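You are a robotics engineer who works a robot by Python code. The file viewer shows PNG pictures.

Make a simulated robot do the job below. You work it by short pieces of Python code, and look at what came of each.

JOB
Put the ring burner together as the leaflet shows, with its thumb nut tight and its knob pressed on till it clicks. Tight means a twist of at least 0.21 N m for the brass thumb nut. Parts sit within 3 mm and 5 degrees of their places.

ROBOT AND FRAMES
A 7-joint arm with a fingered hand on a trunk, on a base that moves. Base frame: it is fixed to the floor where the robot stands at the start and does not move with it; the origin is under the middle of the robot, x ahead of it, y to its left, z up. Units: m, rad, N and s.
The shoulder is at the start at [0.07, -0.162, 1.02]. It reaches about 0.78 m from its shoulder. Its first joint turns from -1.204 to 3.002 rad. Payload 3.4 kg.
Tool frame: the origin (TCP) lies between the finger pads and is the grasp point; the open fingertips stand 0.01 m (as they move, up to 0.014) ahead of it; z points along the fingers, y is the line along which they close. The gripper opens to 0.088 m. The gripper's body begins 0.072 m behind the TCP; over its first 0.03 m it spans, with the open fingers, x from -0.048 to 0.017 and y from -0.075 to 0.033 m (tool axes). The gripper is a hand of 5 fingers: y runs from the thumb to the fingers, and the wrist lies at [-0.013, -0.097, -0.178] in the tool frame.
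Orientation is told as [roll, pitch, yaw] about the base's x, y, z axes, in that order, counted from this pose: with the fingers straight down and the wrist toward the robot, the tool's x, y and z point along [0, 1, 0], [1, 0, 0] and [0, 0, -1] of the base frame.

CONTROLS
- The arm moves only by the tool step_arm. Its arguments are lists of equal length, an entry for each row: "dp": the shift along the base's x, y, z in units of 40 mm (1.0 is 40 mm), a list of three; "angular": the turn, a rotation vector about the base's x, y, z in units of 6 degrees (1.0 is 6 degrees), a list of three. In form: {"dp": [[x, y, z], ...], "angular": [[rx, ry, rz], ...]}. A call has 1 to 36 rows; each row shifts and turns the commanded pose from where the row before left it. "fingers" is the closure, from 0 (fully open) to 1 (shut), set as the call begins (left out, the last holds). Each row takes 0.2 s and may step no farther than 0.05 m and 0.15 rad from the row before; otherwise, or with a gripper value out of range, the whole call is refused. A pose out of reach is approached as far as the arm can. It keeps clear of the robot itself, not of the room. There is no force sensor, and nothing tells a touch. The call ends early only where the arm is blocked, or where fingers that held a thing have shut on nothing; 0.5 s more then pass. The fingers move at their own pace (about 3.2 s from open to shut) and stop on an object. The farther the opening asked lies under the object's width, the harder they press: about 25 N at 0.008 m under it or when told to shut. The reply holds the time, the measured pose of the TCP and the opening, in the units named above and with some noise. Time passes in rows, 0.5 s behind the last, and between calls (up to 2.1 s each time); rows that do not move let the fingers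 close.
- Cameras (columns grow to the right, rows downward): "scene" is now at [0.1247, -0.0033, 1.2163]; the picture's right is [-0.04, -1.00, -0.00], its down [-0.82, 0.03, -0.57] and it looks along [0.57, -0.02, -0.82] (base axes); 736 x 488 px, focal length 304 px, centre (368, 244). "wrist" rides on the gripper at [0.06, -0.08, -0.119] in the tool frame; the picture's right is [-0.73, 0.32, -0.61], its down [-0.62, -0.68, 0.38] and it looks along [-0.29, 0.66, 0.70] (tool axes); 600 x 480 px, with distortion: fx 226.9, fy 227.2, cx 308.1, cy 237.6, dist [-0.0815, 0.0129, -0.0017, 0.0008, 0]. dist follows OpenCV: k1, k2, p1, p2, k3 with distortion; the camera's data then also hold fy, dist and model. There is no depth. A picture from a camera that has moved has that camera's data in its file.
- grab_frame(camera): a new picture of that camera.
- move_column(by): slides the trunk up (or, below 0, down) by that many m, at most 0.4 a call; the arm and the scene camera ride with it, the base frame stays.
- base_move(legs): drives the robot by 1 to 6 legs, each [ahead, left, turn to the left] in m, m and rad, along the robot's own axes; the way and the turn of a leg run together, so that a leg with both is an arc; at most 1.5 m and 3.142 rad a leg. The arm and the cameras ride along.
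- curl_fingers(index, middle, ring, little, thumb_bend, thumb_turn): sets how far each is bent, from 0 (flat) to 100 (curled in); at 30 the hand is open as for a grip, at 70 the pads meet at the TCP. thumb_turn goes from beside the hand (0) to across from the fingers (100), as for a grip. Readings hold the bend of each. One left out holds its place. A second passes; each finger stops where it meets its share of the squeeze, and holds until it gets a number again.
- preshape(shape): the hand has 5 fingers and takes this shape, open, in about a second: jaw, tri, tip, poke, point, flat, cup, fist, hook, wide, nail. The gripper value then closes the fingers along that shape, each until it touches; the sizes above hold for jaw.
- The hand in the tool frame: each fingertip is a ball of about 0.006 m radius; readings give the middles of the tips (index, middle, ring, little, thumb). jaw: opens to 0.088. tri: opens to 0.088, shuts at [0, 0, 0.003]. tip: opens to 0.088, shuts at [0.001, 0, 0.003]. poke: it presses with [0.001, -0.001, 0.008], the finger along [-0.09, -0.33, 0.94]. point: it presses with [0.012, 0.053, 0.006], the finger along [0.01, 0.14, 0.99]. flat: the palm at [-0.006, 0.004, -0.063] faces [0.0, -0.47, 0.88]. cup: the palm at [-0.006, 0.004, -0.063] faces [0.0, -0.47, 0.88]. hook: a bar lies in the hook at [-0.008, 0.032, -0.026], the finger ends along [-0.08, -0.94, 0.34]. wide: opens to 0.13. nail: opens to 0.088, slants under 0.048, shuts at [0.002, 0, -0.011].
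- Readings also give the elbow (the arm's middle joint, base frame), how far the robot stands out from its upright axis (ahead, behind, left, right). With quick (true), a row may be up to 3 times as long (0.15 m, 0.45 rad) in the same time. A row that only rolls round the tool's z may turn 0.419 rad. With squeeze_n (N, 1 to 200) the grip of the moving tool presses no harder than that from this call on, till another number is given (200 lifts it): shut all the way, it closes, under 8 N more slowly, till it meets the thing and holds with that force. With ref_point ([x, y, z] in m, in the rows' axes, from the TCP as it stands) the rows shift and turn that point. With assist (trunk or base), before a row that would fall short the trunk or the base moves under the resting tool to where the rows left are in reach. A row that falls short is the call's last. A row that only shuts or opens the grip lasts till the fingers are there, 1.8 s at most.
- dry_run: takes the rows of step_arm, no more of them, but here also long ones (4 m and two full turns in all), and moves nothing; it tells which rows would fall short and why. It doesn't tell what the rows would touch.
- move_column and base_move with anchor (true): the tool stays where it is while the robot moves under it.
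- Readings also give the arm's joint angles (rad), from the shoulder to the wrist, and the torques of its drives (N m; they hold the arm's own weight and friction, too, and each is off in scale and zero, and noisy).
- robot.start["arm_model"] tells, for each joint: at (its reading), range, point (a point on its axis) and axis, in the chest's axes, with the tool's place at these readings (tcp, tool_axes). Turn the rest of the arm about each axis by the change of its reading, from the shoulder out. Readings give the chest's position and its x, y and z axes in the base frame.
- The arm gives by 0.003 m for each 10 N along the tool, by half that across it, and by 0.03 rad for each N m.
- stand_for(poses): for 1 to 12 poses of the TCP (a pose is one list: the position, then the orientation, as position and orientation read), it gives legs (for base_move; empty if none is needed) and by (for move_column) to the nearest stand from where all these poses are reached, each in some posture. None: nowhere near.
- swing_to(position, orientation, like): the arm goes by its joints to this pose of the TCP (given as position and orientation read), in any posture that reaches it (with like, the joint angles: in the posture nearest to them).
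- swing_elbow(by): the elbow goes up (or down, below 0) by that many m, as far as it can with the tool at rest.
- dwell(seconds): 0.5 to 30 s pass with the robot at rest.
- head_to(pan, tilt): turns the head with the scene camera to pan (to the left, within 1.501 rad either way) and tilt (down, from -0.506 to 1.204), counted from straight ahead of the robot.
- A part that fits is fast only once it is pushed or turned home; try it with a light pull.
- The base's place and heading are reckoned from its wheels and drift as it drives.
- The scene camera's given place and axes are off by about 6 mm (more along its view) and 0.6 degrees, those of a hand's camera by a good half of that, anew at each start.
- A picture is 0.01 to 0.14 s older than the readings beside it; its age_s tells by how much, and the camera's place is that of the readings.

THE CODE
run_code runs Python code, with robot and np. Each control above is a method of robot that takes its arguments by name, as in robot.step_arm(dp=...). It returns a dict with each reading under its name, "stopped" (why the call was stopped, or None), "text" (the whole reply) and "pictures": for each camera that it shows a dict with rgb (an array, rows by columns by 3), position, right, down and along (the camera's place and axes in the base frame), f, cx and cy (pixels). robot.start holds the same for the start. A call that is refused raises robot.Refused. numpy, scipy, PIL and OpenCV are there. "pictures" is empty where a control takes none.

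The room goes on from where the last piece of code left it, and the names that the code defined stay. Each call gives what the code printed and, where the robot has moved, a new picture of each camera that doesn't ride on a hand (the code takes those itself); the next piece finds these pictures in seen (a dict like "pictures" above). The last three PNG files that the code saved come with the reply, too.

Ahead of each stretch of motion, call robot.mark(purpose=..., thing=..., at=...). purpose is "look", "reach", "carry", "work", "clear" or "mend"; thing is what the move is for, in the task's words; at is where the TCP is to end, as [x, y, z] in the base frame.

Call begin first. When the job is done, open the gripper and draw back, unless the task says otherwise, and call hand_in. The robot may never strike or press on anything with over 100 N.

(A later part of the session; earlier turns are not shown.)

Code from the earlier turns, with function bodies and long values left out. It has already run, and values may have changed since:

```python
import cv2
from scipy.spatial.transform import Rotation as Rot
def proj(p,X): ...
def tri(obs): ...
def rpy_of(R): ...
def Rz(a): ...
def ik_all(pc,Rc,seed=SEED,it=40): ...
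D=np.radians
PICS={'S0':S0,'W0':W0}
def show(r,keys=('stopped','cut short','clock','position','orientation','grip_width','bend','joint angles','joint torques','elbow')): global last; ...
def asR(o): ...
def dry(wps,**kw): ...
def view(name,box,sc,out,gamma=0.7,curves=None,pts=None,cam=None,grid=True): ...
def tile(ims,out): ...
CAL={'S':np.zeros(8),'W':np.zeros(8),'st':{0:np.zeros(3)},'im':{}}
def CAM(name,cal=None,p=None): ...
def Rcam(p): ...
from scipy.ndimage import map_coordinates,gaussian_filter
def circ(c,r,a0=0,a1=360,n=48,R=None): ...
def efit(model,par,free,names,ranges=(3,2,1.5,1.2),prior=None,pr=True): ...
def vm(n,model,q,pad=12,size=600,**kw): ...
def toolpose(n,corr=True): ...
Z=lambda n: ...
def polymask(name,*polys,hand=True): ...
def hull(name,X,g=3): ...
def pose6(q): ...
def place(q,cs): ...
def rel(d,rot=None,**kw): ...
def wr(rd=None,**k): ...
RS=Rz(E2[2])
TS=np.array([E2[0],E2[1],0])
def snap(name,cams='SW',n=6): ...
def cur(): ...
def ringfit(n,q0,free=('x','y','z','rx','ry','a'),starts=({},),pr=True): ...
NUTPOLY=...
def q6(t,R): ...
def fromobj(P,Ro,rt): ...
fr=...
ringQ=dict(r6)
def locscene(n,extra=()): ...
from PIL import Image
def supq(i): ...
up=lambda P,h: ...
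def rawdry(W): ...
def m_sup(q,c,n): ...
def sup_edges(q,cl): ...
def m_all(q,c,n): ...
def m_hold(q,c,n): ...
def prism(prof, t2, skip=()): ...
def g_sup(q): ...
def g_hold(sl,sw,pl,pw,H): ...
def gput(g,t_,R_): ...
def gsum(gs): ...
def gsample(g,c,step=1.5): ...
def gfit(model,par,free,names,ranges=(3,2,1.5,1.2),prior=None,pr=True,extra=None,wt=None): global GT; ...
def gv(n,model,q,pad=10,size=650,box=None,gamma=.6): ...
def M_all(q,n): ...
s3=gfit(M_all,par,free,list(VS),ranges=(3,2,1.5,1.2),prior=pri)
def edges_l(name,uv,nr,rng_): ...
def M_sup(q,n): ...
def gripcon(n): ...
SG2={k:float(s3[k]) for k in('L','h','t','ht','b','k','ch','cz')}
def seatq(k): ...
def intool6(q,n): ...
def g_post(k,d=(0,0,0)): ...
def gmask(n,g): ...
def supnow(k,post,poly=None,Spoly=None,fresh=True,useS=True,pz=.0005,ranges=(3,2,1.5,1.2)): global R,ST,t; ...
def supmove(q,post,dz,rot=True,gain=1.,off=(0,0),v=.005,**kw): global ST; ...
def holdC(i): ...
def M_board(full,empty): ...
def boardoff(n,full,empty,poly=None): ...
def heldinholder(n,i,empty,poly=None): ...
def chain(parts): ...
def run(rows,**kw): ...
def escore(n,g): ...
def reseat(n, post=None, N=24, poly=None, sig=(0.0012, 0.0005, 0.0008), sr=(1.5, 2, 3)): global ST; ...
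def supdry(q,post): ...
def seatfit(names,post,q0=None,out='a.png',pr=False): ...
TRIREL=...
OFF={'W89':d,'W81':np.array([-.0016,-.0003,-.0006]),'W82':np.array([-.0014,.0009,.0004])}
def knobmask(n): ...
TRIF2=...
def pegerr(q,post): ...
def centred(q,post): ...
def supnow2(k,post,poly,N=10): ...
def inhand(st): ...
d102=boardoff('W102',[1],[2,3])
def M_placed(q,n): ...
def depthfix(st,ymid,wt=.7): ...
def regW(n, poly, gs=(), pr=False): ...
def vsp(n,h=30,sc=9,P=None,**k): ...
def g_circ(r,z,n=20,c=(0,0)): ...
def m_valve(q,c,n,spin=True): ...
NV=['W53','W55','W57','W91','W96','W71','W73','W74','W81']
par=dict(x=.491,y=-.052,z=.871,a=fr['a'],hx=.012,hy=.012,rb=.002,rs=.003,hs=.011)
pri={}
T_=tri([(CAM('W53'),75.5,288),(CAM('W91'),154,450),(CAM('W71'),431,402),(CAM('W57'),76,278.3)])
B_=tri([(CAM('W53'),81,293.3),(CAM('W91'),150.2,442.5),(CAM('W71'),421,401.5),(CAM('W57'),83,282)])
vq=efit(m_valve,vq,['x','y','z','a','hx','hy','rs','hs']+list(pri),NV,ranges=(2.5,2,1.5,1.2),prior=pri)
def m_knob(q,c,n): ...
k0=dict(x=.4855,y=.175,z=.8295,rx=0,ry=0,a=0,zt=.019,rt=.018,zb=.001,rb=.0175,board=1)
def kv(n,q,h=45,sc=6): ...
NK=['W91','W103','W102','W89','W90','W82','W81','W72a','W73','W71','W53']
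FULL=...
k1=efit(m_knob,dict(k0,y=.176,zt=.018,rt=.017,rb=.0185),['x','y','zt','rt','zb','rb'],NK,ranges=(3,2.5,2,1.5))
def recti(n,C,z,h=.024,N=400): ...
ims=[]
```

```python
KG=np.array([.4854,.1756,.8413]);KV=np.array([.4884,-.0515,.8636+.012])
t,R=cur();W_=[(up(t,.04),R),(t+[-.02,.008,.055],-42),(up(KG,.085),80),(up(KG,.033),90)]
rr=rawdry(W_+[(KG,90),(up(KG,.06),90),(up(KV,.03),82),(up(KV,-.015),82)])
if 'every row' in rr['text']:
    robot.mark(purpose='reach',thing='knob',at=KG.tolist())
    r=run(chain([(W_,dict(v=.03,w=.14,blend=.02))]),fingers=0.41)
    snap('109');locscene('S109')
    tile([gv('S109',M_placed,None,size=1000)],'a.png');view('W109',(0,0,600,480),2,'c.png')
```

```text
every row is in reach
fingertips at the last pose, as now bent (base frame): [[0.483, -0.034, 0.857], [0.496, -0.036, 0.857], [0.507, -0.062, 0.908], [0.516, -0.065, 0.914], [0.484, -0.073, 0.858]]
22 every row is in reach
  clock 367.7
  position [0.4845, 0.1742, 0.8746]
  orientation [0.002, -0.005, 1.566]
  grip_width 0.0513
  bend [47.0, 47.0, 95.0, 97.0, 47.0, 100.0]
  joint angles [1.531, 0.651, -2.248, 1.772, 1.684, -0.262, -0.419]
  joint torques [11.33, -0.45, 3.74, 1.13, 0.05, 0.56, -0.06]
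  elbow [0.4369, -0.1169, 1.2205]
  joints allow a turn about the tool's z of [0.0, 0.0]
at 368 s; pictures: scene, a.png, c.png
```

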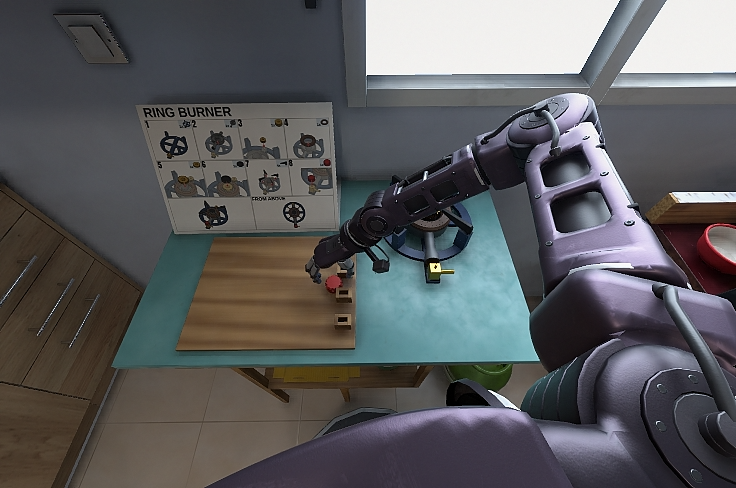

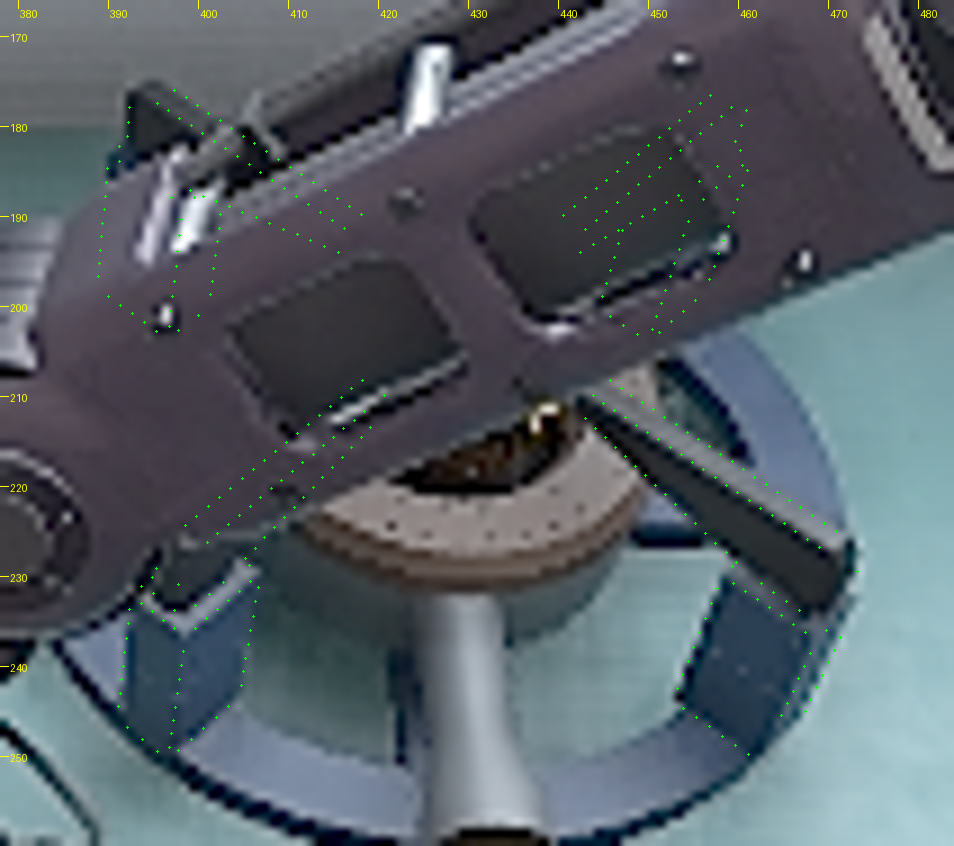

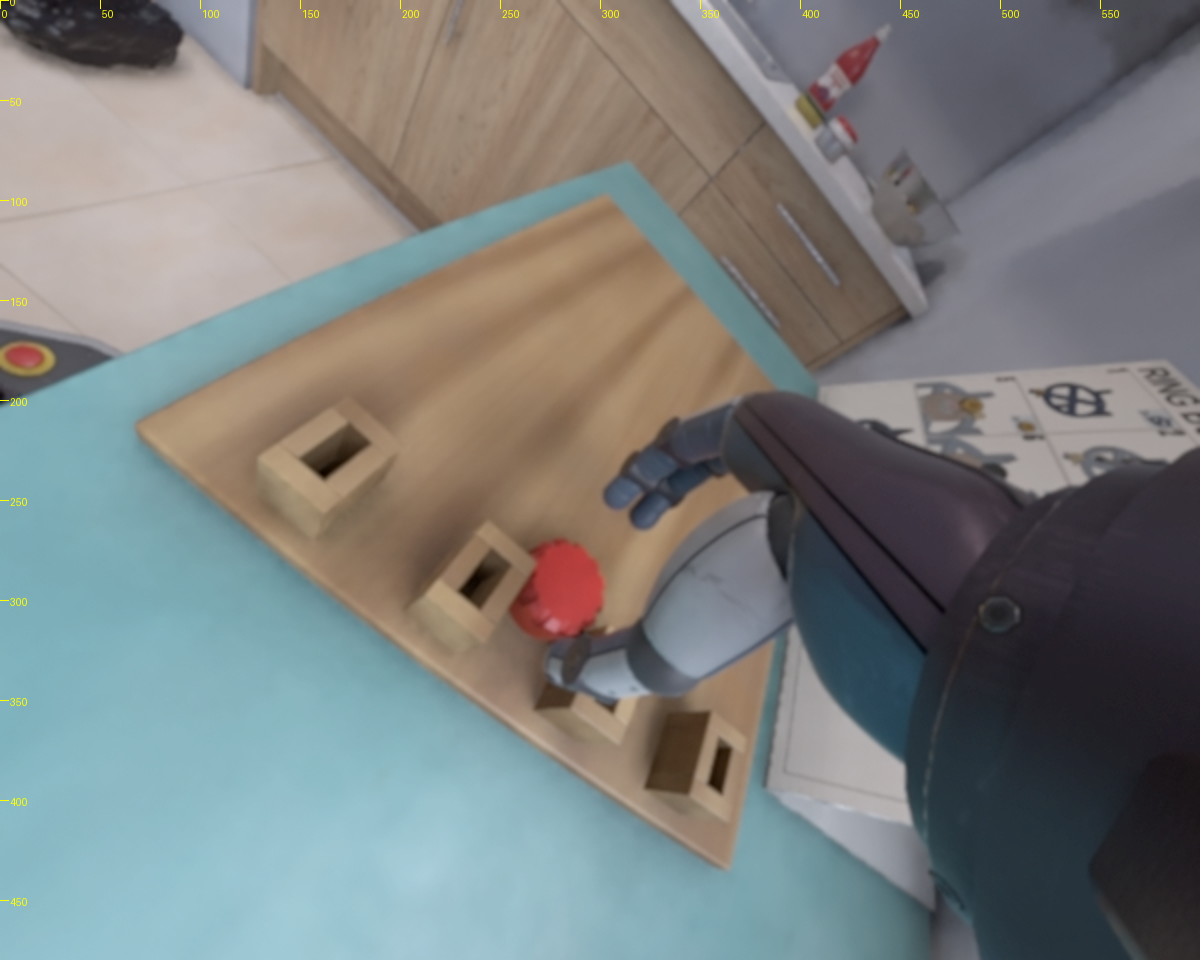

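```python
KOPEN=[(298,247),(335,205),(370,193),(420,190),(420,310),(372,330),(345,351),(300,354),(270,338),(271,320),(315,311),(325,285),(312,265)]
OFF['W109']=boardoff('W109',[],[1,2,3,4],KOPEN)
def flute(th,w):
    x=((np.degrees(th)%30)-15)/w;return np.clip(1-x*x,0,1)
def m_knob2(q,c,n):
    d=OFF.get(n,np.zeros(3)) if q.get('board') else np.zeros(3);tq,Rq=pose6(q);tq=tq+d;cl=Rq.T@(c['position']-tq);az=np.degrees(np.arctan2(cl[1],cl[0]))
    if n not in KAZ:KAZ[n]=(az,np.degrees(np.arctan2(np.hypot(cl[0],cl[1]),cl[2])))
    az0,inc=KAZ[n];th=D(np.arange(0,360,3.));far=np.cos(th-D(az0))
    t1=th[far>-.25];r1=q['rt']-q['fd']*flute(t1,q['fw']);o=[np.c_[r1*np.cos(t1),r1*np.sin(t1),q['zt']+0*t1]]
    t2=th[far<-.05];r2=q['rs']-q['fd2']*flute(t2,q['fw']);o.append(np.c_[r2*np.cos(t2),r2*np.sin(t2),q['zs']+0*t2])
    # on the far side the outline is whichever of the top edge and the shoulder stands out farther
    r3=q['rt']-q['fd']*flute(t2,q['fw']);k=r3+(q['zt']-q['zs'])*np.tan(D(inc))*(-far[far<-.05])>r2;o[1][k]=np.c_[r3*np.cos(t2),r3*np.sin(t2),q['zt']+0*t2][k]
    if inc>18:o.append(circ([0,0,q['zb']],q['rb'],az-60,az+60,24))
    return [x@Rq.T+tq for x in o]
KAZ={};polymask('W109',KOPEN,hand=False);gmask('W109',gput(g_hold(.01,.005,.0175,.0125,.027),holdC(2)+OFF['W109']+[0,0,.001],Rz(s3['ah'])))
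k2=dict(x=.4853,y=.1758,z=.8293,rx=0,ry=0,a=D(3.5),zt=.0185,rt=.0165,zs=.0145,rs=.019,fd=.0013,fd2=.0015,fw=7.,zb=.0008,rb=.019,board=1)
k2=efit(m_knob2,k2,['x','y','a','zt','rt','zs','rs','fd','fd2','zb','rb'],NK+['W109'],ranges=(2.5,2,1.5,1.2))
def kv(n,q,h=45,sc=6): return vsp(n,h,sc,P=np.array([q['x'],q['y'],q['z']+.01]),curves=m_knob2(q,CAM(n),n))
tile([kv('W109',k2,30,9),kv('W82',k2),kv('W103',k2)],'a.png')
k3=efit(m_knob2,k2,['x','y','a'],['W109'],ranges=(2,1.5,1.2));print(toolpose('W109'))
def ikat(P,o):
    cp=np.array(last['chest position']);Rb=np.array(last['chest axes']).T;Pb=RS.T@(np.array(P)-TS)
    Q,E=ik_all(Rb.T@(Pb-cp),Rb.T@RS.T@asR(o),seed=np.array([last['joint angles']]));return Q.round(2)
for y_ in(90,80,70,60,50,40,20,0):print(y_,ikat(KV,y_))
```

```text
{'dx': '-0.0008(0.0)', 'dy': '0.0004(0.0)', 'dz': '-0.0006(0.1)'} n 616 mad 0.19
{'x': '0.4856(0.0)', 'y': '0.1757(0.0)', 'a': '0.0733(3.1)', 'zt': '0.0192(0.1)', 'rt': '0.0160(0.0)', 'zs': '0.0153(0.1)', 'rs': '0.0191(0.1)', 'fd': '0.0010(0.0)', 'fd2': '0.0013(0.1)', 'zb': '0.0007(0.2)', 'rb': '0.0190(0.1)'} n 1341 mad 0.21
{'x': '0.4855(0.1)', 'y': '0.1756(0.1)', 'a': '0.0582(12.9)'} n 116 mad 0.18
(array([0.4837, 0.1741, 0.8747]), array([[-1.    ,  0.0036, -0.0005],
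       [ 0.0036,  1.    ,  0.0061],
       [ 0.0005,  0.0061, -1.    ]]))
90 [[ 1.36  1.26 -2.02  1.69  2.24 -0.65 -1.46]]
80 [[ 1.44  1.29 -2.14  1.76  2.2  -0.5  -1.28]]
70 [[ 1.61  1.29 -2.37  1.83  2.13 -0.32 -1.06]]
60 [[ 1.73  1.28 -2.54  1.9   1.72 -0.17 -0.51]]
50 [[ 1.5   1.36 -2.26  1.97  0.98 -0.26  0.3 ]]
40 [[ 1.26  1.39 -1.99  2.03  0.62 -0.39  0.74]]
20 [[ 1.03  1.37 -1.77  2.13  0.3  -0.7   1.29]]
0 [[ 0.93  1.3  -1.66  2.19  0.24 -1.04  1.62]]
at 368 s; pictures: b.png, a.png
```

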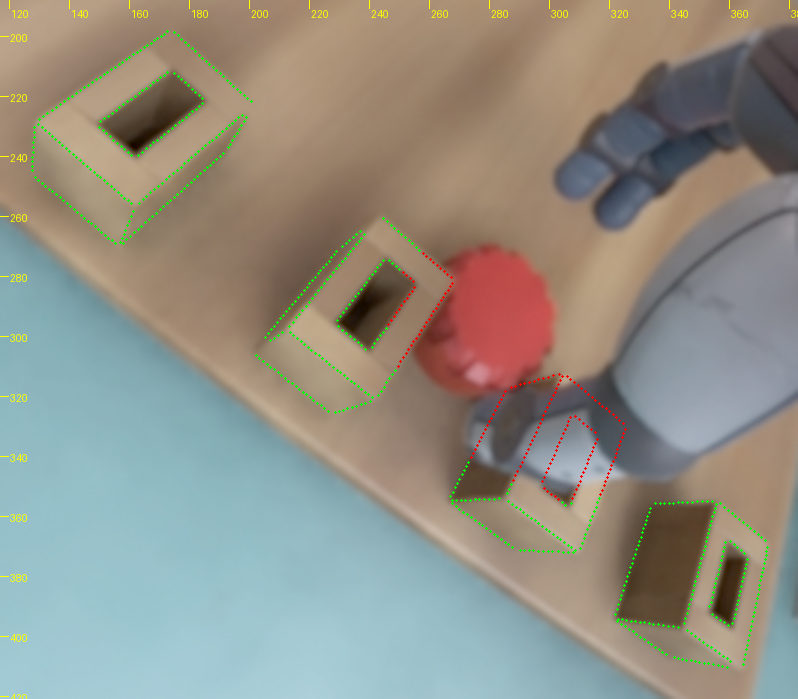

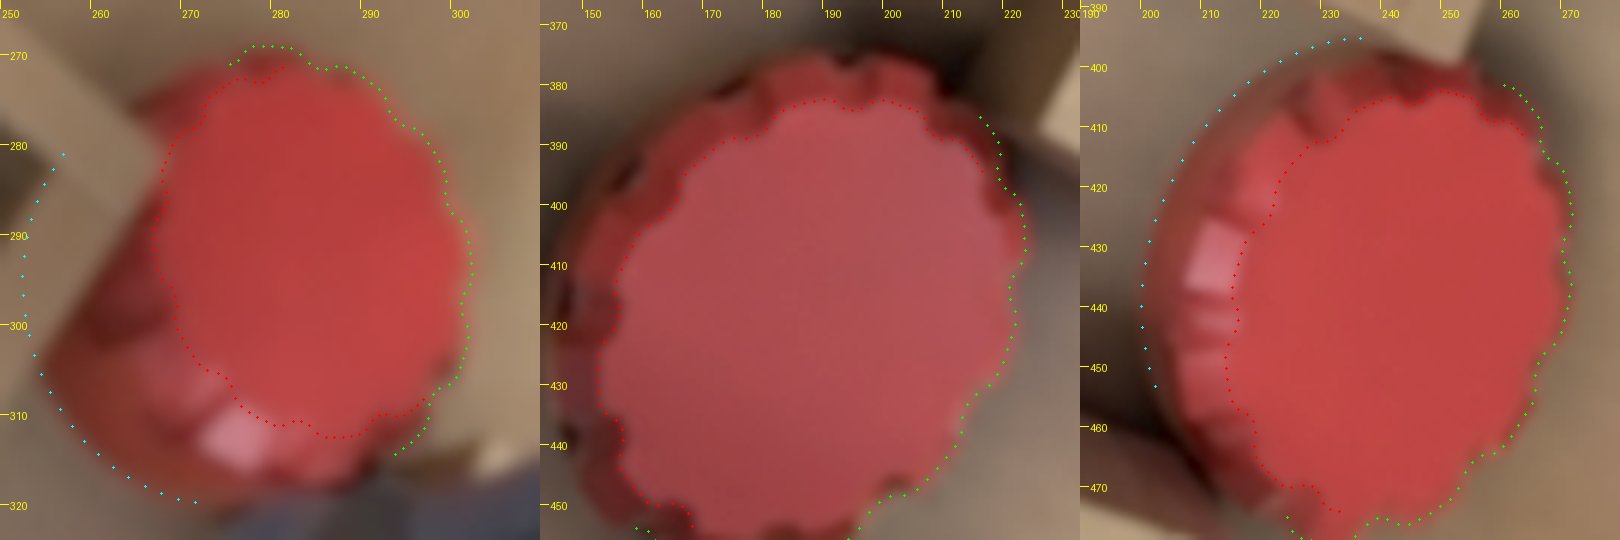

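```python
t,R=toolpose('W109');G=np.array([k3['x'],k3['y']+.0003,.8413])+OFF['W109'];print(G-t)
rr=dry([(cur()[0]+G-t,None)],v=.009)
r=rel(G-t,v=.009,fingers=0.45,quiet=True);F=wr();snap('110a','W')
if np.abs(F[:3]).max()<3:
    r=robot.step_arm(**Z(1),fingers=1.0,squeeze_n=12);show(r,('stopped','grip_width','bend','fingertips','position','joint angles'))
snap('110');wr()
tile([view('W110a',(230,220,360,370),6,None),view('W110',(230,220,360,370),6,None)],'a.png')
```

```text
[ 0.001   0.0022 -0.0339]
6 every row is in reach
fingertips at the last pose, as now bent (base frame): [[0.479, 0.206, 0.838], [0.493, 0.207, 0.838], [0.506, 0.17, 0.887], [0.516, 0.167, 0.893], [0.485, 0.142, 0.837]]
  position [0.4852, 0.1747, 0.8417]
  orientation [0.002, -0.005, 1.566]
  grip_width 0.0477
  joint torques [10.64, 0.05, 3.87, 1.03, 0.16, 0.49, -0.1]
  joints allow a turn about the tool's z of [0.0, 0.0]
  hand exerts F [ 0.2  0.5 -0.5] M [0.001 0.016 0.019] sd [0.53 0.98 1.44 0.08 0.08 0.07]
  position [0.4851, 0.1747, 0.8417]
  grip_width 0.0304
  bend [56.0, 57.0, 99.0, 99.0, 55.0, 100.0]
  fingertips [[0.0068, 0.021, 0.003], [-0.0064, 0.0212, 0.0026], [-0.0208, -0.0059, -0.051], [-0.0293, -0.0058, -0.055], [-0.0007, -0.0218, 0.0019]]
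  joint angles [1.395, 0.635, -2.173, 1.674, 1.677, -0.269, -0.492]
  joints allow a turn about the tool's z of [0.0, 0.0]
  hand exerts F [-0.1 -0.3  0.4] M [0.003 0.007 0.004] sd [0.53 0.98 1.44 0.08 0.08 0.07]
at 371 s; pictures: scene, a.png
```

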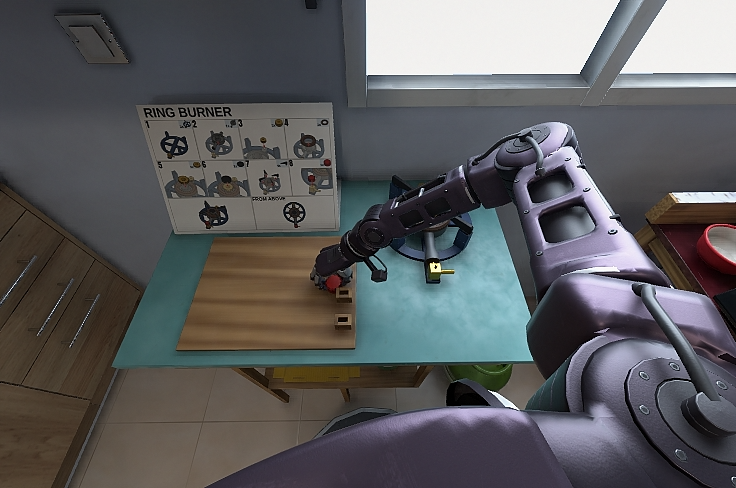

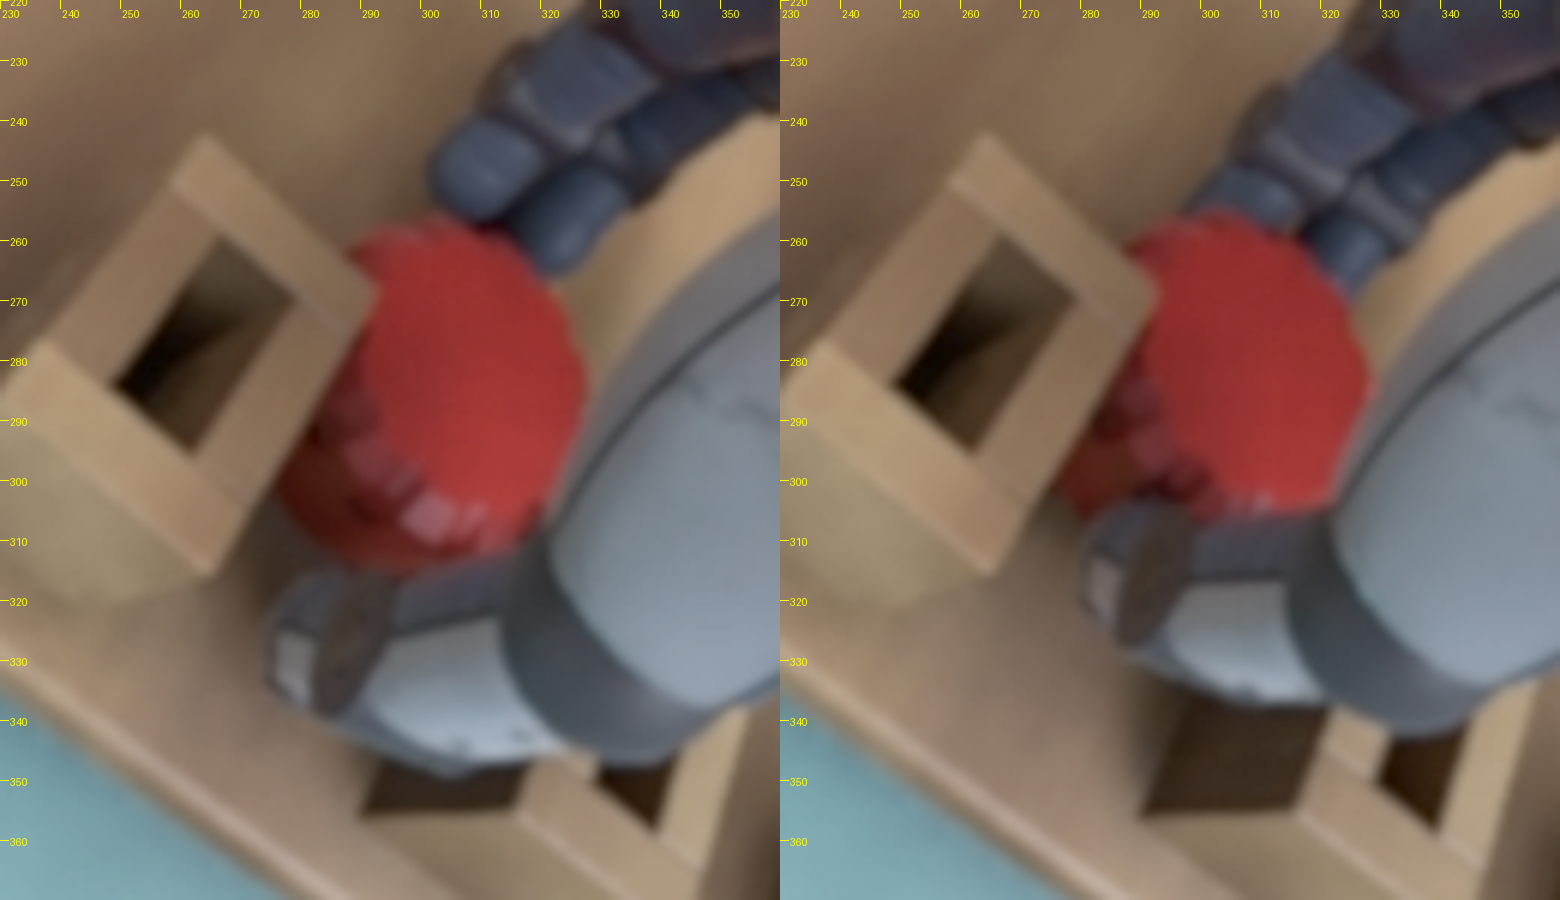

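```python
KH=[(278,318),(281,305),(292,301),(300,304.5),(318,303),(323,290),(332,272),(350,252),(370,243),(420,240),(420,310),(372,326),(340,346),(305,341),(282,330)]
KHF=[(296,254),(305,234),(335,210),(370,193),(420,190),(420,240),(350,252),(327,272),(316,259),(305,253)]
polymask('W110',KH,KHF,hand=False);M=M_board([],[1,2,3,4])
q=gfit(M,dict(dx=-.001,dy=0,dz=0),['dx','dy','dz'],['W110'],ranges=(3,2,1.2),prior=dict(dz=.001));OFF['W110']=np.array([q['dx'],q['dy'],q['dz']])
polymask('W110',KH,hand=False);gmask('W110',gput(g_hold(.01,.005,.0175,.0125,.027),holdC(2)+OFF['W110']+[0,0,.001],Rz(s3['ah'])))
k4=efit(m_knob2,k2,['x','y','a'],['W110'],ranges=(3,2,1.5,1.2))
k5=efit(m_knob2,k4,['x','y','a','rx','ry'],['W110'],ranges=(1.5,1.2))
kv('W110',k4,40,9).save('c.png')
KD={k:k2[k] for k in('zt','rt','zs','rs','fd','fd2','fw','zb','rb')}
t,R=toolpose('W110');tq,Rq=pose6(k4);KT=(R.T@(tq+OFF['W110']-t),R.T@Rq);KT0=KT;print(KT)
VC=np.array([vq['x'],vq['y'],vq['z']])
Pt,Rt=fromobj(VC,Rz(fr['a']),KT);print(Pt,np.degrees(rpy_of(Rt)))
robot.mark(purpose='carry',thing='knob',at=Pt.tolist())
t,R=cur()
r=run(chain([([(t+[0,.001,.004],R)],dict(v=.0045,ease=False)),([(t+[.0003,.004,.034],R)],dict(v=.0102,ease=False)),([(t+[0,0,.065],R),(up(Pt,.036),Rt),(up(Pt,.0175),Rt)],dict(v=.03,blend=.02))]))
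snap('111');t,R=toolpose('W111');kq=dict(KD,**q6(t+R@KT[0],R@KT[1]))
view('W111',(0,0,600,480),2,'a.png')
tile([view('W111',(225,235,345,355),7,None,curves=m_knob2(kq,CAM('W111'),'W111')+m_valve(vq,CAM('W111'),'W111')),vsp('S111',26,16,curves=m_knob2(kq,CAM('S111'),'S111')+m_valve(vq,CAM('S111'),'S111'))],'b.png')
```

```text
{'dx': '-0.0002(0.0)', 'dy': '-0.0002(0.0)', 'dz': '-0.0003(0.0)'} n 842 mad 0.26
{'x': '0.4853(0.2)', 'y': '0.1768(0.1)', 'a': '0.0911(15.7)'} n 58 mad 0.2
{'x': '0.4853(0.3)', 'y': '0.1769(0.2)', 'a': '0.0905(15.2)', 'rx': '0.0047(7.8)', 'ry': '-0.0036(14.5)'} n 60 mad 0.1
(array([0.0003, 0.0006, 0.0117]), array([[-0.9956,  0.0936, -0.001 ],
       [ 0.0936,  0.9956,  0.0077],
       [ 0.0017,  0.0076, -1.    ]]))
[ 0.4886 -0.0523  0.8753] [-0.0579 -0.44   78.4637]
15 every row is in reach
  clock 374.6
  position [0.4872, -0.0562, 0.891]
  orientation [-0.004, -0.004, 1.365]
  grip_width 0.0304
  bend [56.0, 57.0, 100.0, 100.0, 55.0, 100.0]
  joint angles [1.457, 1.335, -2.1, 1.805, 2.117, -0.52, -1.18]
  joint torques [6.1, 0.61, 4.12, 0.78, 0.37, 0.23, -0.12]
  elbow [0.3057, -0.2768, 1.2213]
  joints allow a turn about the tool's z of [0.175, -2.793]
at 375 s; pictures: scene, c.png, a.png, b.png
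```

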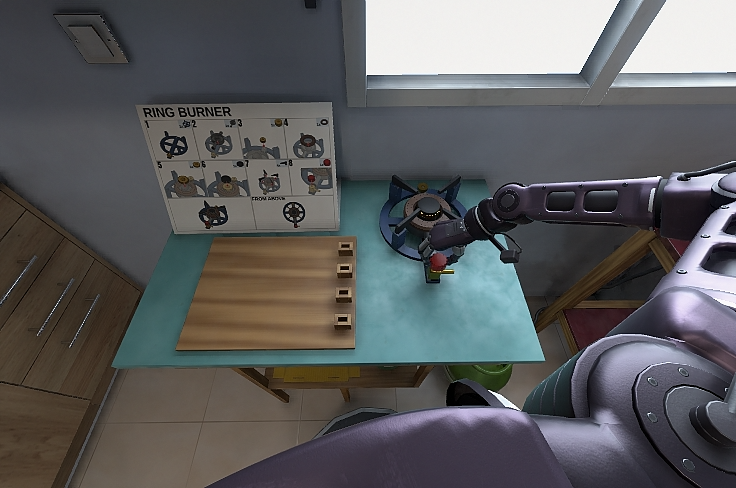

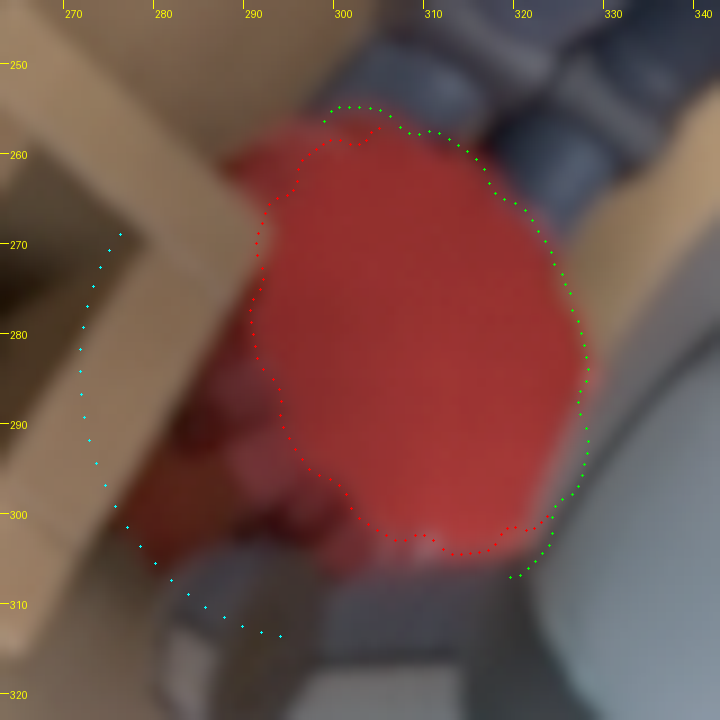

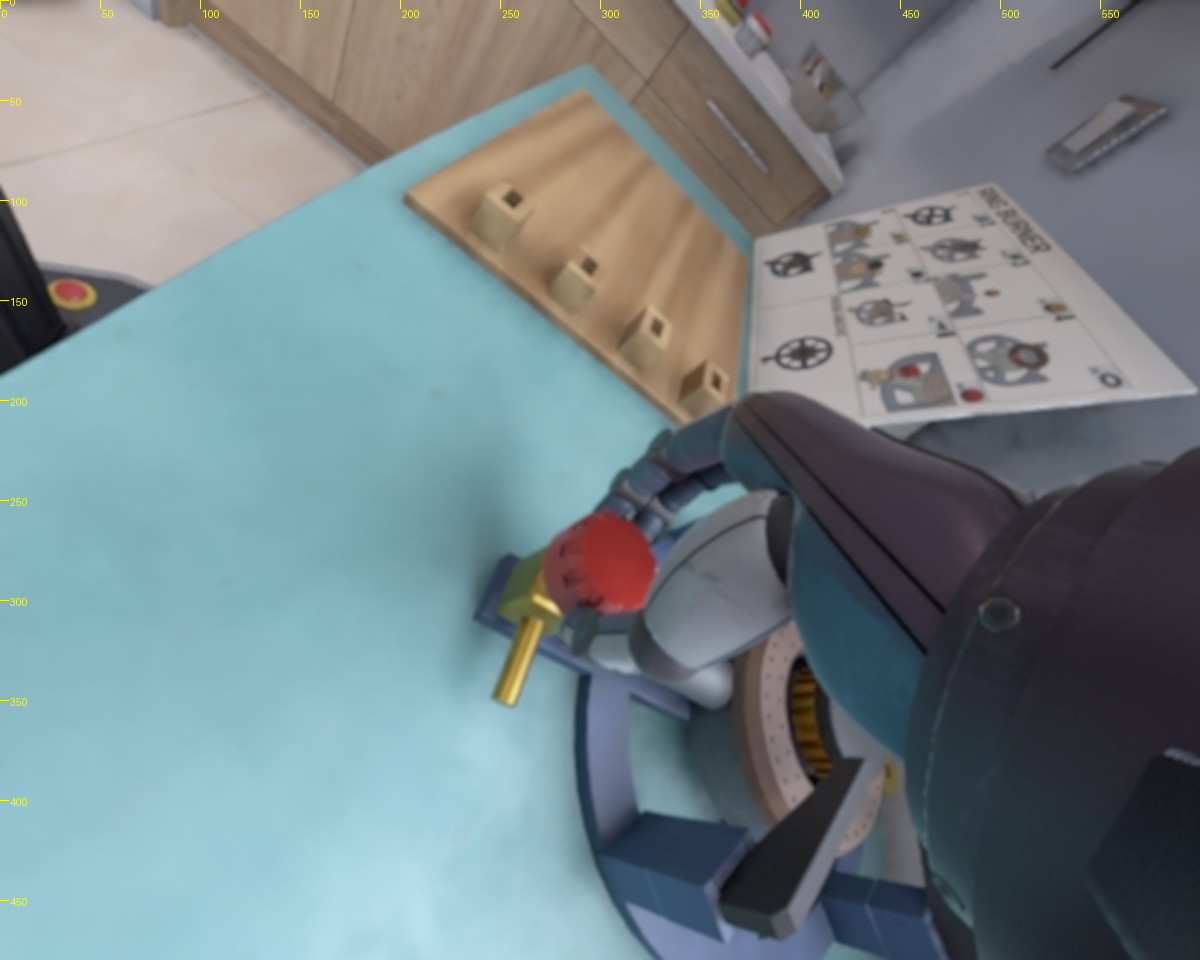

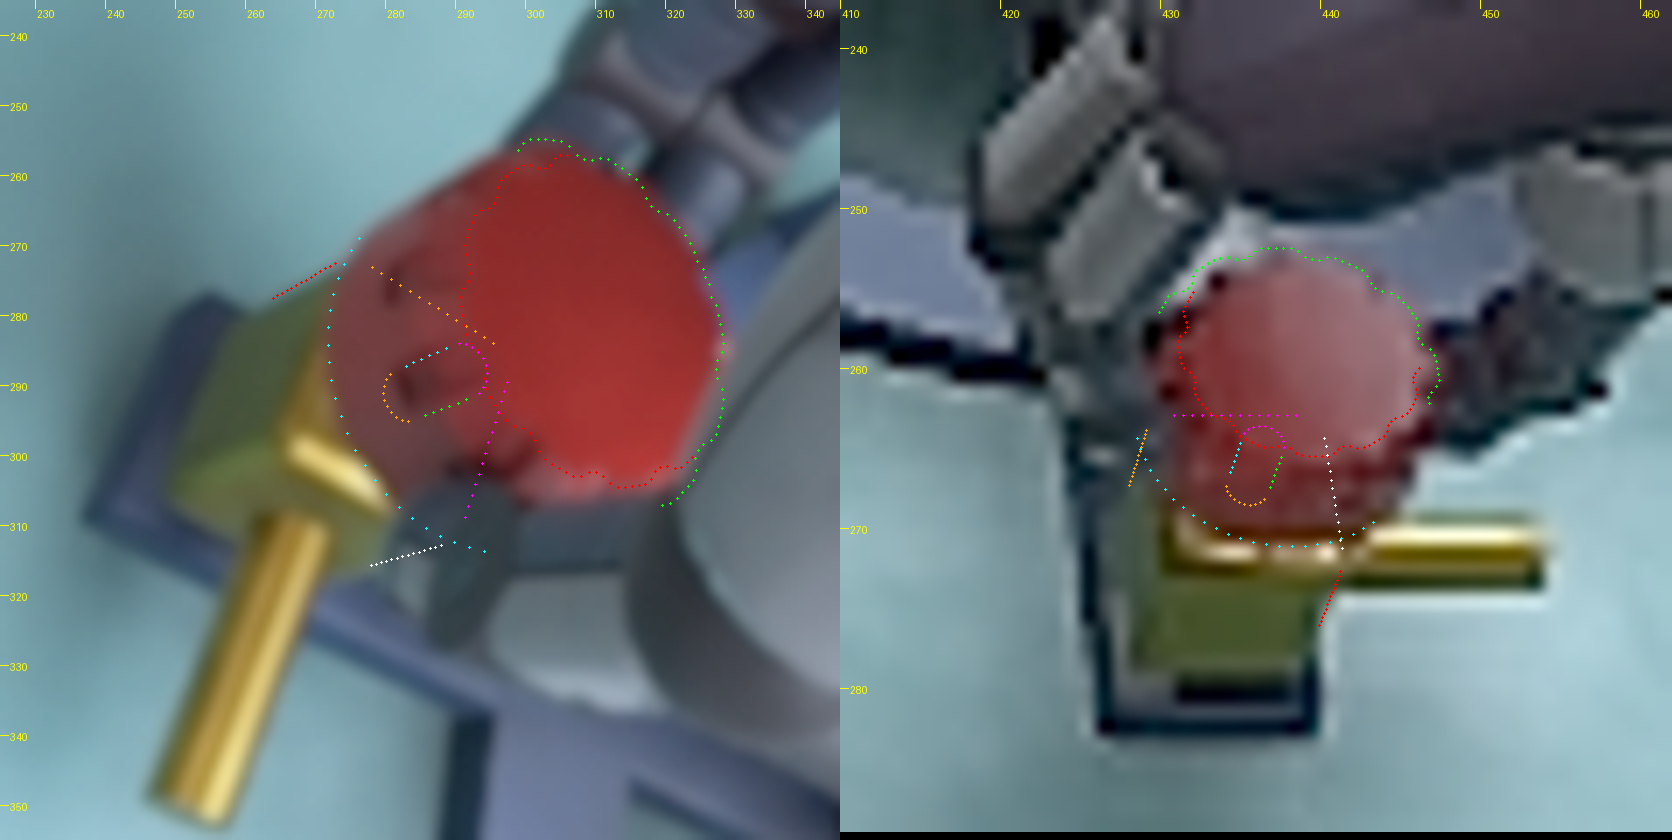

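```python
def boxH(x0,x1,y0,y1,z0,z1): return np.array([[1,0,0,x1],[-1,0,0,-x0],[0,1,0,y1],[0,-1,0,-y0],[0,0,1,z1],[0,0,-1,-z0]],float)
CPOS={}
def campos(n):
    key=(n,tuple(CAL['im'].get(n,[0])))
    if key not in CPOS:CPOS[key]=CAM(n)['position']
    return CPOS[key]
def g_valve(q,n):
    d=np.array([q.get('dx'+n,0),q.get('dy'+n,0),q.get('dz'+n,0)]);C=np.array([q['vx'],q['vy'],q['vz']])+d;Rv=Rz(q['va']);cl=Rv.T@(campos(n)-C);rb=q['rr'];hx,hy,H=q['hx']-rb,q['hy']-rb,q['H']
    cl0=Rz(fr['a']).T@(campos(n)-VC);V=lambda sx,sy,z:np.array([sx*hx,sy*hy,z]);fx={1:cl0[0]>.0125,-1:cl0[0]<-.0125};fy={1:cl0[1]>.0125,-1:cl0[1]<-.0125};E0=[];E=[]
    for s_ in(1,-1):
        E0.append((V(s_,-1,-rb),V(s_,1,-rb)) if not fx[s_] else (V(s_,-1,-H+rb),V(s_,1,-H+rb)))
        E0.append((V(-1,s_,-rb),V(1,s_,-rb)) if not fy[s_] else (V(-1,s_,-H+rb),V(1,s_,-H+rb)))
        for u in(1,-1):
            if fx[s_]!=fy[u]:E0.append((V(s_,u,-rb),V(s_,u,-H+rb)))
    def sil(a,b,r):
        a,b=np.array(a,float),np.array(b,float);nn=np.cross(b-a,cl-a);return a,b,r*nn/np.linalg.norm(nn)
    for a,b in E0:
        a,b,nn=sil(a,b,rb);nn*=np.sign(nn@((a+b)/2-[0,0,-H/2]));E.append((a+nn,b+nn))
    for a,b,r in(([q['bx'],-.02,q['bz']],[q['bx'],-.039,q['bz']],q['br']),([0,0,.0005],[0,0,.0115],q['sr'])):
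        a,b,nn=sil(a,b,r);E+=[(a+nn,b+nn),(a-nn,b-nn)]
    x0,x1,w,zt,zb=q['tx'],.036,q['tw'],q['tz'],q['tz']-q['tt']
    for s_ in(1,-1):
        z=zb if s_*cl0[1]>.015 else zt;E.append(([x0,q['ty']+s_*w,z],[x1,q['ty']+s_*w,z]))
    z=zb if cl0[0]<-.02 else zt;E.append(([x0,-w,z],[x0,w,z]))
    HS=[boxH(-.0113,.0113,-.0113,.0113,-H+.0012,-.0012),boxH(-.003,.003,-.042,0,q['bz']-.002,q['bz']+.002),boxH(.02,.06,-.015,.015,-.026,.001)]
    return gput((np.array(E,float),HS),C,Rv)
NV2=['W53','W55','W57','W71','W73','W74','W81','W91','W96','W111']
CAL['im'].pop('W111',None)
def kmask(n,kq,gr=.0012): cv2.fillPoly(PICS[n]['mask'],[hull(n,np.concatenate(place(kq,[circ([0,0,z_],r_+gr) for z_,r_ in((0,.019),(.0153,.019),(.0192,.016))])))],0)
polymask('W111',KH,KHF,hand=False);kmask('W111',kq)
par=dict(vx=.4884,vy=-.0515,vz=.8636,va=fr['a'],hx=.0125,hy=.0124,rr=.002,H=.032,bx=0,bz=-.013,br=.004,sr=.0029,tx=-.02,tw=.015,ty=0,tz=-.033,tt=.008);pri={'rr':.0005}
for n in NV2:
    for a_ in 'xyz':par['d'+a_+n]=0;pri['d'+a_+n]=.0005
for n in('W71','W73','W81'):
    for i,a_ in enumerate('xyz'):par['d'+a_+n]=OFF[n][i]
par['dyW111']=-.0015;pri.update(dxW111=.002,dyW111=.002,dzW111=.0007)
tile([gv(n,g_valve,par,size=560) for n in('W53','W91','W111')],'c.png')
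v2=gfit(g_valve,par,['bx','bz','br','tx','tt','H','dxW111','dyW111'],NV2,ranges=(5,4,3))
v2=gfit(g_valve,v2,['vx','vy','vz','va','hx','hy','H','bx','bz','br','sr','tx','tw','ty','tz','tt']+list(pri),NV2,ranges=(2.5,2,1.5,1.2),prior=pri)
tile([gv(n,g_valve,v2,size=560) for n in('W53','W91','W71')],'a.png');tile([gv(n,g_valve,v2,size=750) for n in('W74','W111')],'b.png')
```

```text
{'bx': '0.0001(0.1)', 'bz': '-0.0184(0.2)', 'br': '0.0049(0.1)', 'tx': '-0.0195(0.0)', 'tt': '0.0150(0.1)', 'H': '0.0342(0.2)', 'dxW111': '0.0011(0.1)', 'dyW111': '0.0008(0.1)'} n 1603 mad 0.3
{'vx': '0.4882(0.2)', 'vy': '-0.0514(0.2)', 'vz': '0.8619(0.3)', 'va': '-0.1110(1.2)', 'hx': '0.0126(0.0)', 'hy': '0.0126(0.1)', 'H': '0.0346(0.2)', 'bx': '0.0006(0.1)', 'bz': '-0.0162(0.2)', 'br': '0.0047(0.0)', 'sr': '0.0024(0.1)', 'tx': '-0.0189(0.1)', 'tw': '0.0152(0.1)', 'ty': '0.0001(0.0)', 'tz': '-0.0311(0.2)', 'tt': '0.0165(0.3)', 'rr': '0.0018(0.2)', 'dxW53': '-0.0003(0.2)', 'dyW53': '0.0001(0.2)', 'dzW53': '0.0001(0.3)', 'dxW55': '-0.0003(0.2)', 'dyW55': '0.0002(0.2)', 'dzW55': '-0.0000(0.3)', 'dxW57': '-0.0003(0.2)', 'dyW57': '0.0002(0.2)', 'dzW57': '-0.0000(0.3)', 'dxW71': '-0.0003(0.2)', 'dyW71': '-0.0004(0.4)', 'dzW71': '-0.0011(0.4)', 'dxW73': '-0.0011(0.2)', 'dyW73': '0.0008(0.4)', 'dzW73': '0.0013(0.4)', 'dxW74': '-0.0002(0.2)', 'dyW74': '0.0001(0.2)', 'dzW74': '0.0007(0.4)', 'dxW81': '-0.0009(0.2)', 'dyW81': '-0.0004(0.4)', 'dzW81': '-0.0005(0.4)', 'dxW91': '-0.0004(0.2)', 'dyW91': '-0.0007(0.2)', 'dzW91': '-0.0008(0.3)', 'dxW96': '-0.0005(0.2)', 'dyW96': '-0.0007(0.2)', 'dzW96': '-0.0005(0.3)', 'dxW111': '0.0004(0.3)', 'dyW111': '0.0013(0.3)', 'dzW111': '0.0003(0.6)'} n 1531 mad 0.16
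at 375 s; pictures: c.png, a.png, b.png
```

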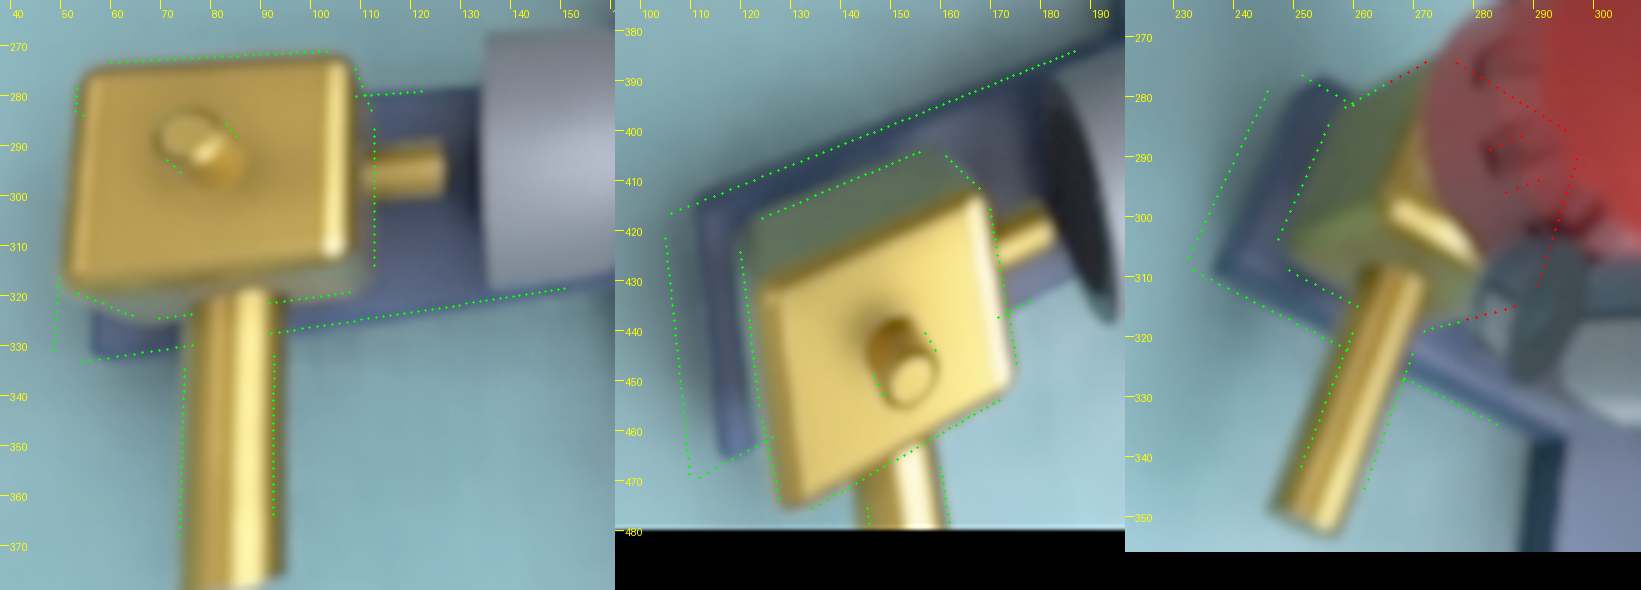

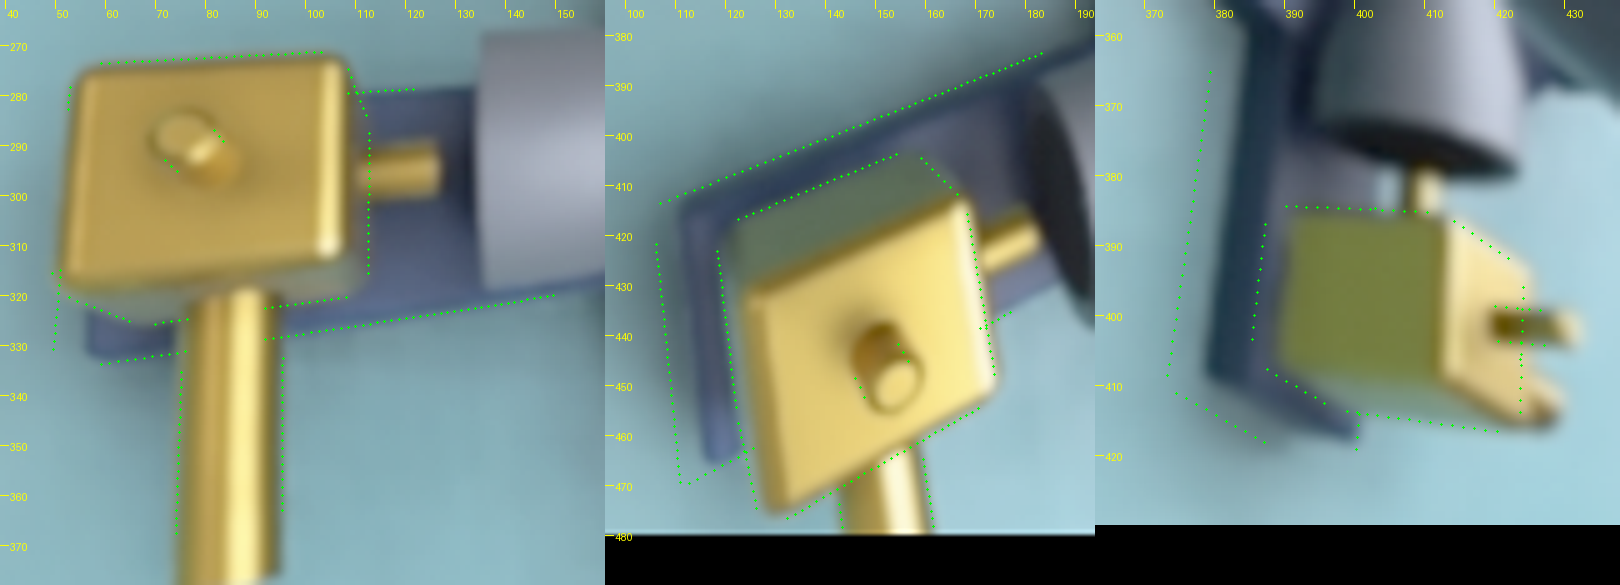

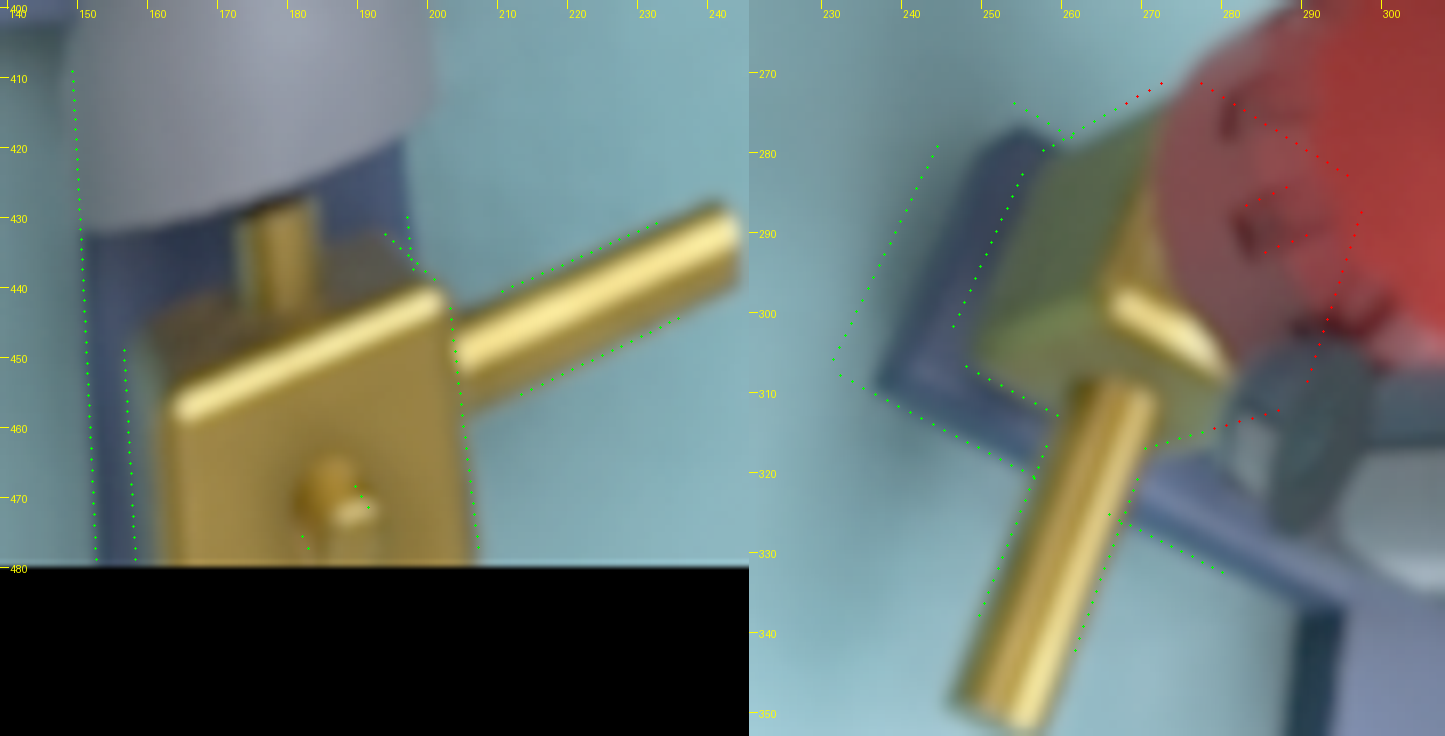

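```python
par.update(tx=-.0160,tt=.008,H=.033,bz=-.0165,br=.0045,dyW111=.0003,dxW111=0,sr=.0027)
v2=gfit(g_valve,par,['bx','bz','br','tx','tt','H','dxW111','dyW111'],NV2,ranges=(2,1.5))
v2=gfit(g_valve,v2,['vx','vy','vz','va','hx','hy','H','bx','bz','br','sr','tx','tw','ty','tz','tt']+list(pri),NV2,ranges=(1.5,1.3,1.2),prior=pri)
tile([gv(n,g_valve,v2,size=560) for n in('W53','W91','W71')],'a.png');tile([gv(n,g_valve,v2,size=750) for n in('W74','W111')],'b.png')
polymask('W111',KH,hand=False);qq=ringfit('W111',ringQ,free=('x','y','z','a'))
```

```text
{'bx': '-0.0002(0.0)', 'bz': '-0.0185(0.2)', 'br': '0.0047(0.0)', 'tx': '-0.0168(0.0)', 'tt': '0.0144(0.2)', 'H': '0.0347(0.2)', 'dxW111': '0.0015(0.1)', 'dyW111': '0.0007(0.1)'} n 1524 mad 0.23
{'vx': '0.4883(0.2)', 'vy': '-0.0513(0.2)', 'vz': '0.8622(0.3)', 'va': '-0.1103(1.1)', 'hx': '0.0130(0.0)', 'hy': '0.0131(0.1)', 'H': '0.0316(0.2)', 'bx': '0.0002(0.1)', 'bz': '-0.0173(0.2)', 'br': '0.0047(0.0)', 'sr': '0.0027(0.1)', 'tx': '-0.0166(0.1)', 'tw': '0.0156(0.1)', 'ty': '0.0001(0.0)', 'tz': '-0.0324(0.2)', 'tt': '0.0101(0.3)', 'rr': '0.0031(0.2)', 'dxW53': '-0.0003(0.2)', 'dyW53': '-0.0001(0.2)', 'dzW53': '-0.0005(0.3)', 'dxW55': '-0.0003(0.2)', 'dyW55': '-0.0000(0.2)', 'dzW55': '-0.0002(0.3)', 'dxW57': '-0.0003(0.2)', 'dyW57': '-0.0000(0.2)', 'dzW57': '-0.0002(0.3)', 'dxW71': '-0.0003(0.2)', 'dyW71': '-0.0016(0.4)', 'dzW71': '-0.0003(0.3)', 'dxW73': '-0.0011(0.2)', 'dyW73': '-0.0003(0.4)', 'dzW73': '0.0019(0.3)', 'dxW74': '-0.0005(0.2)', 'dyW74': '-0.0002(0.2)', 'dzW74': '-0.0003(0.4)', 'dxW81': '-0.0012(0.2)', 'dyW81': '0.0015(0.4)', 'dzW81': '-0.0028(0.4)', 'dxW91': '-0.0002(0.2)', 'dyW91': '0.0001(0.2)', 'dzW91': '0.0006(0.3)', 'dxW96': '-0.0002(0.2)', 'dyW96': '-0.0000(0.2)', 'dzW96': '0.0011(0.3)', 'dxW111': '0.0010(0.3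)', 'dyW111': '-0.0001(0.3)', 'dzW111': '0.0003(0.6)'} n 1548 mad 0.13
W111 {'x': 0.6511, 'y': -0.0678, 'z': 0.8603, 'rx': 0.0009, 'ry': 0.0047, 'a': 0.5155} n 10 med 0.15
at 375 s; pictures: a.png, b.png
```

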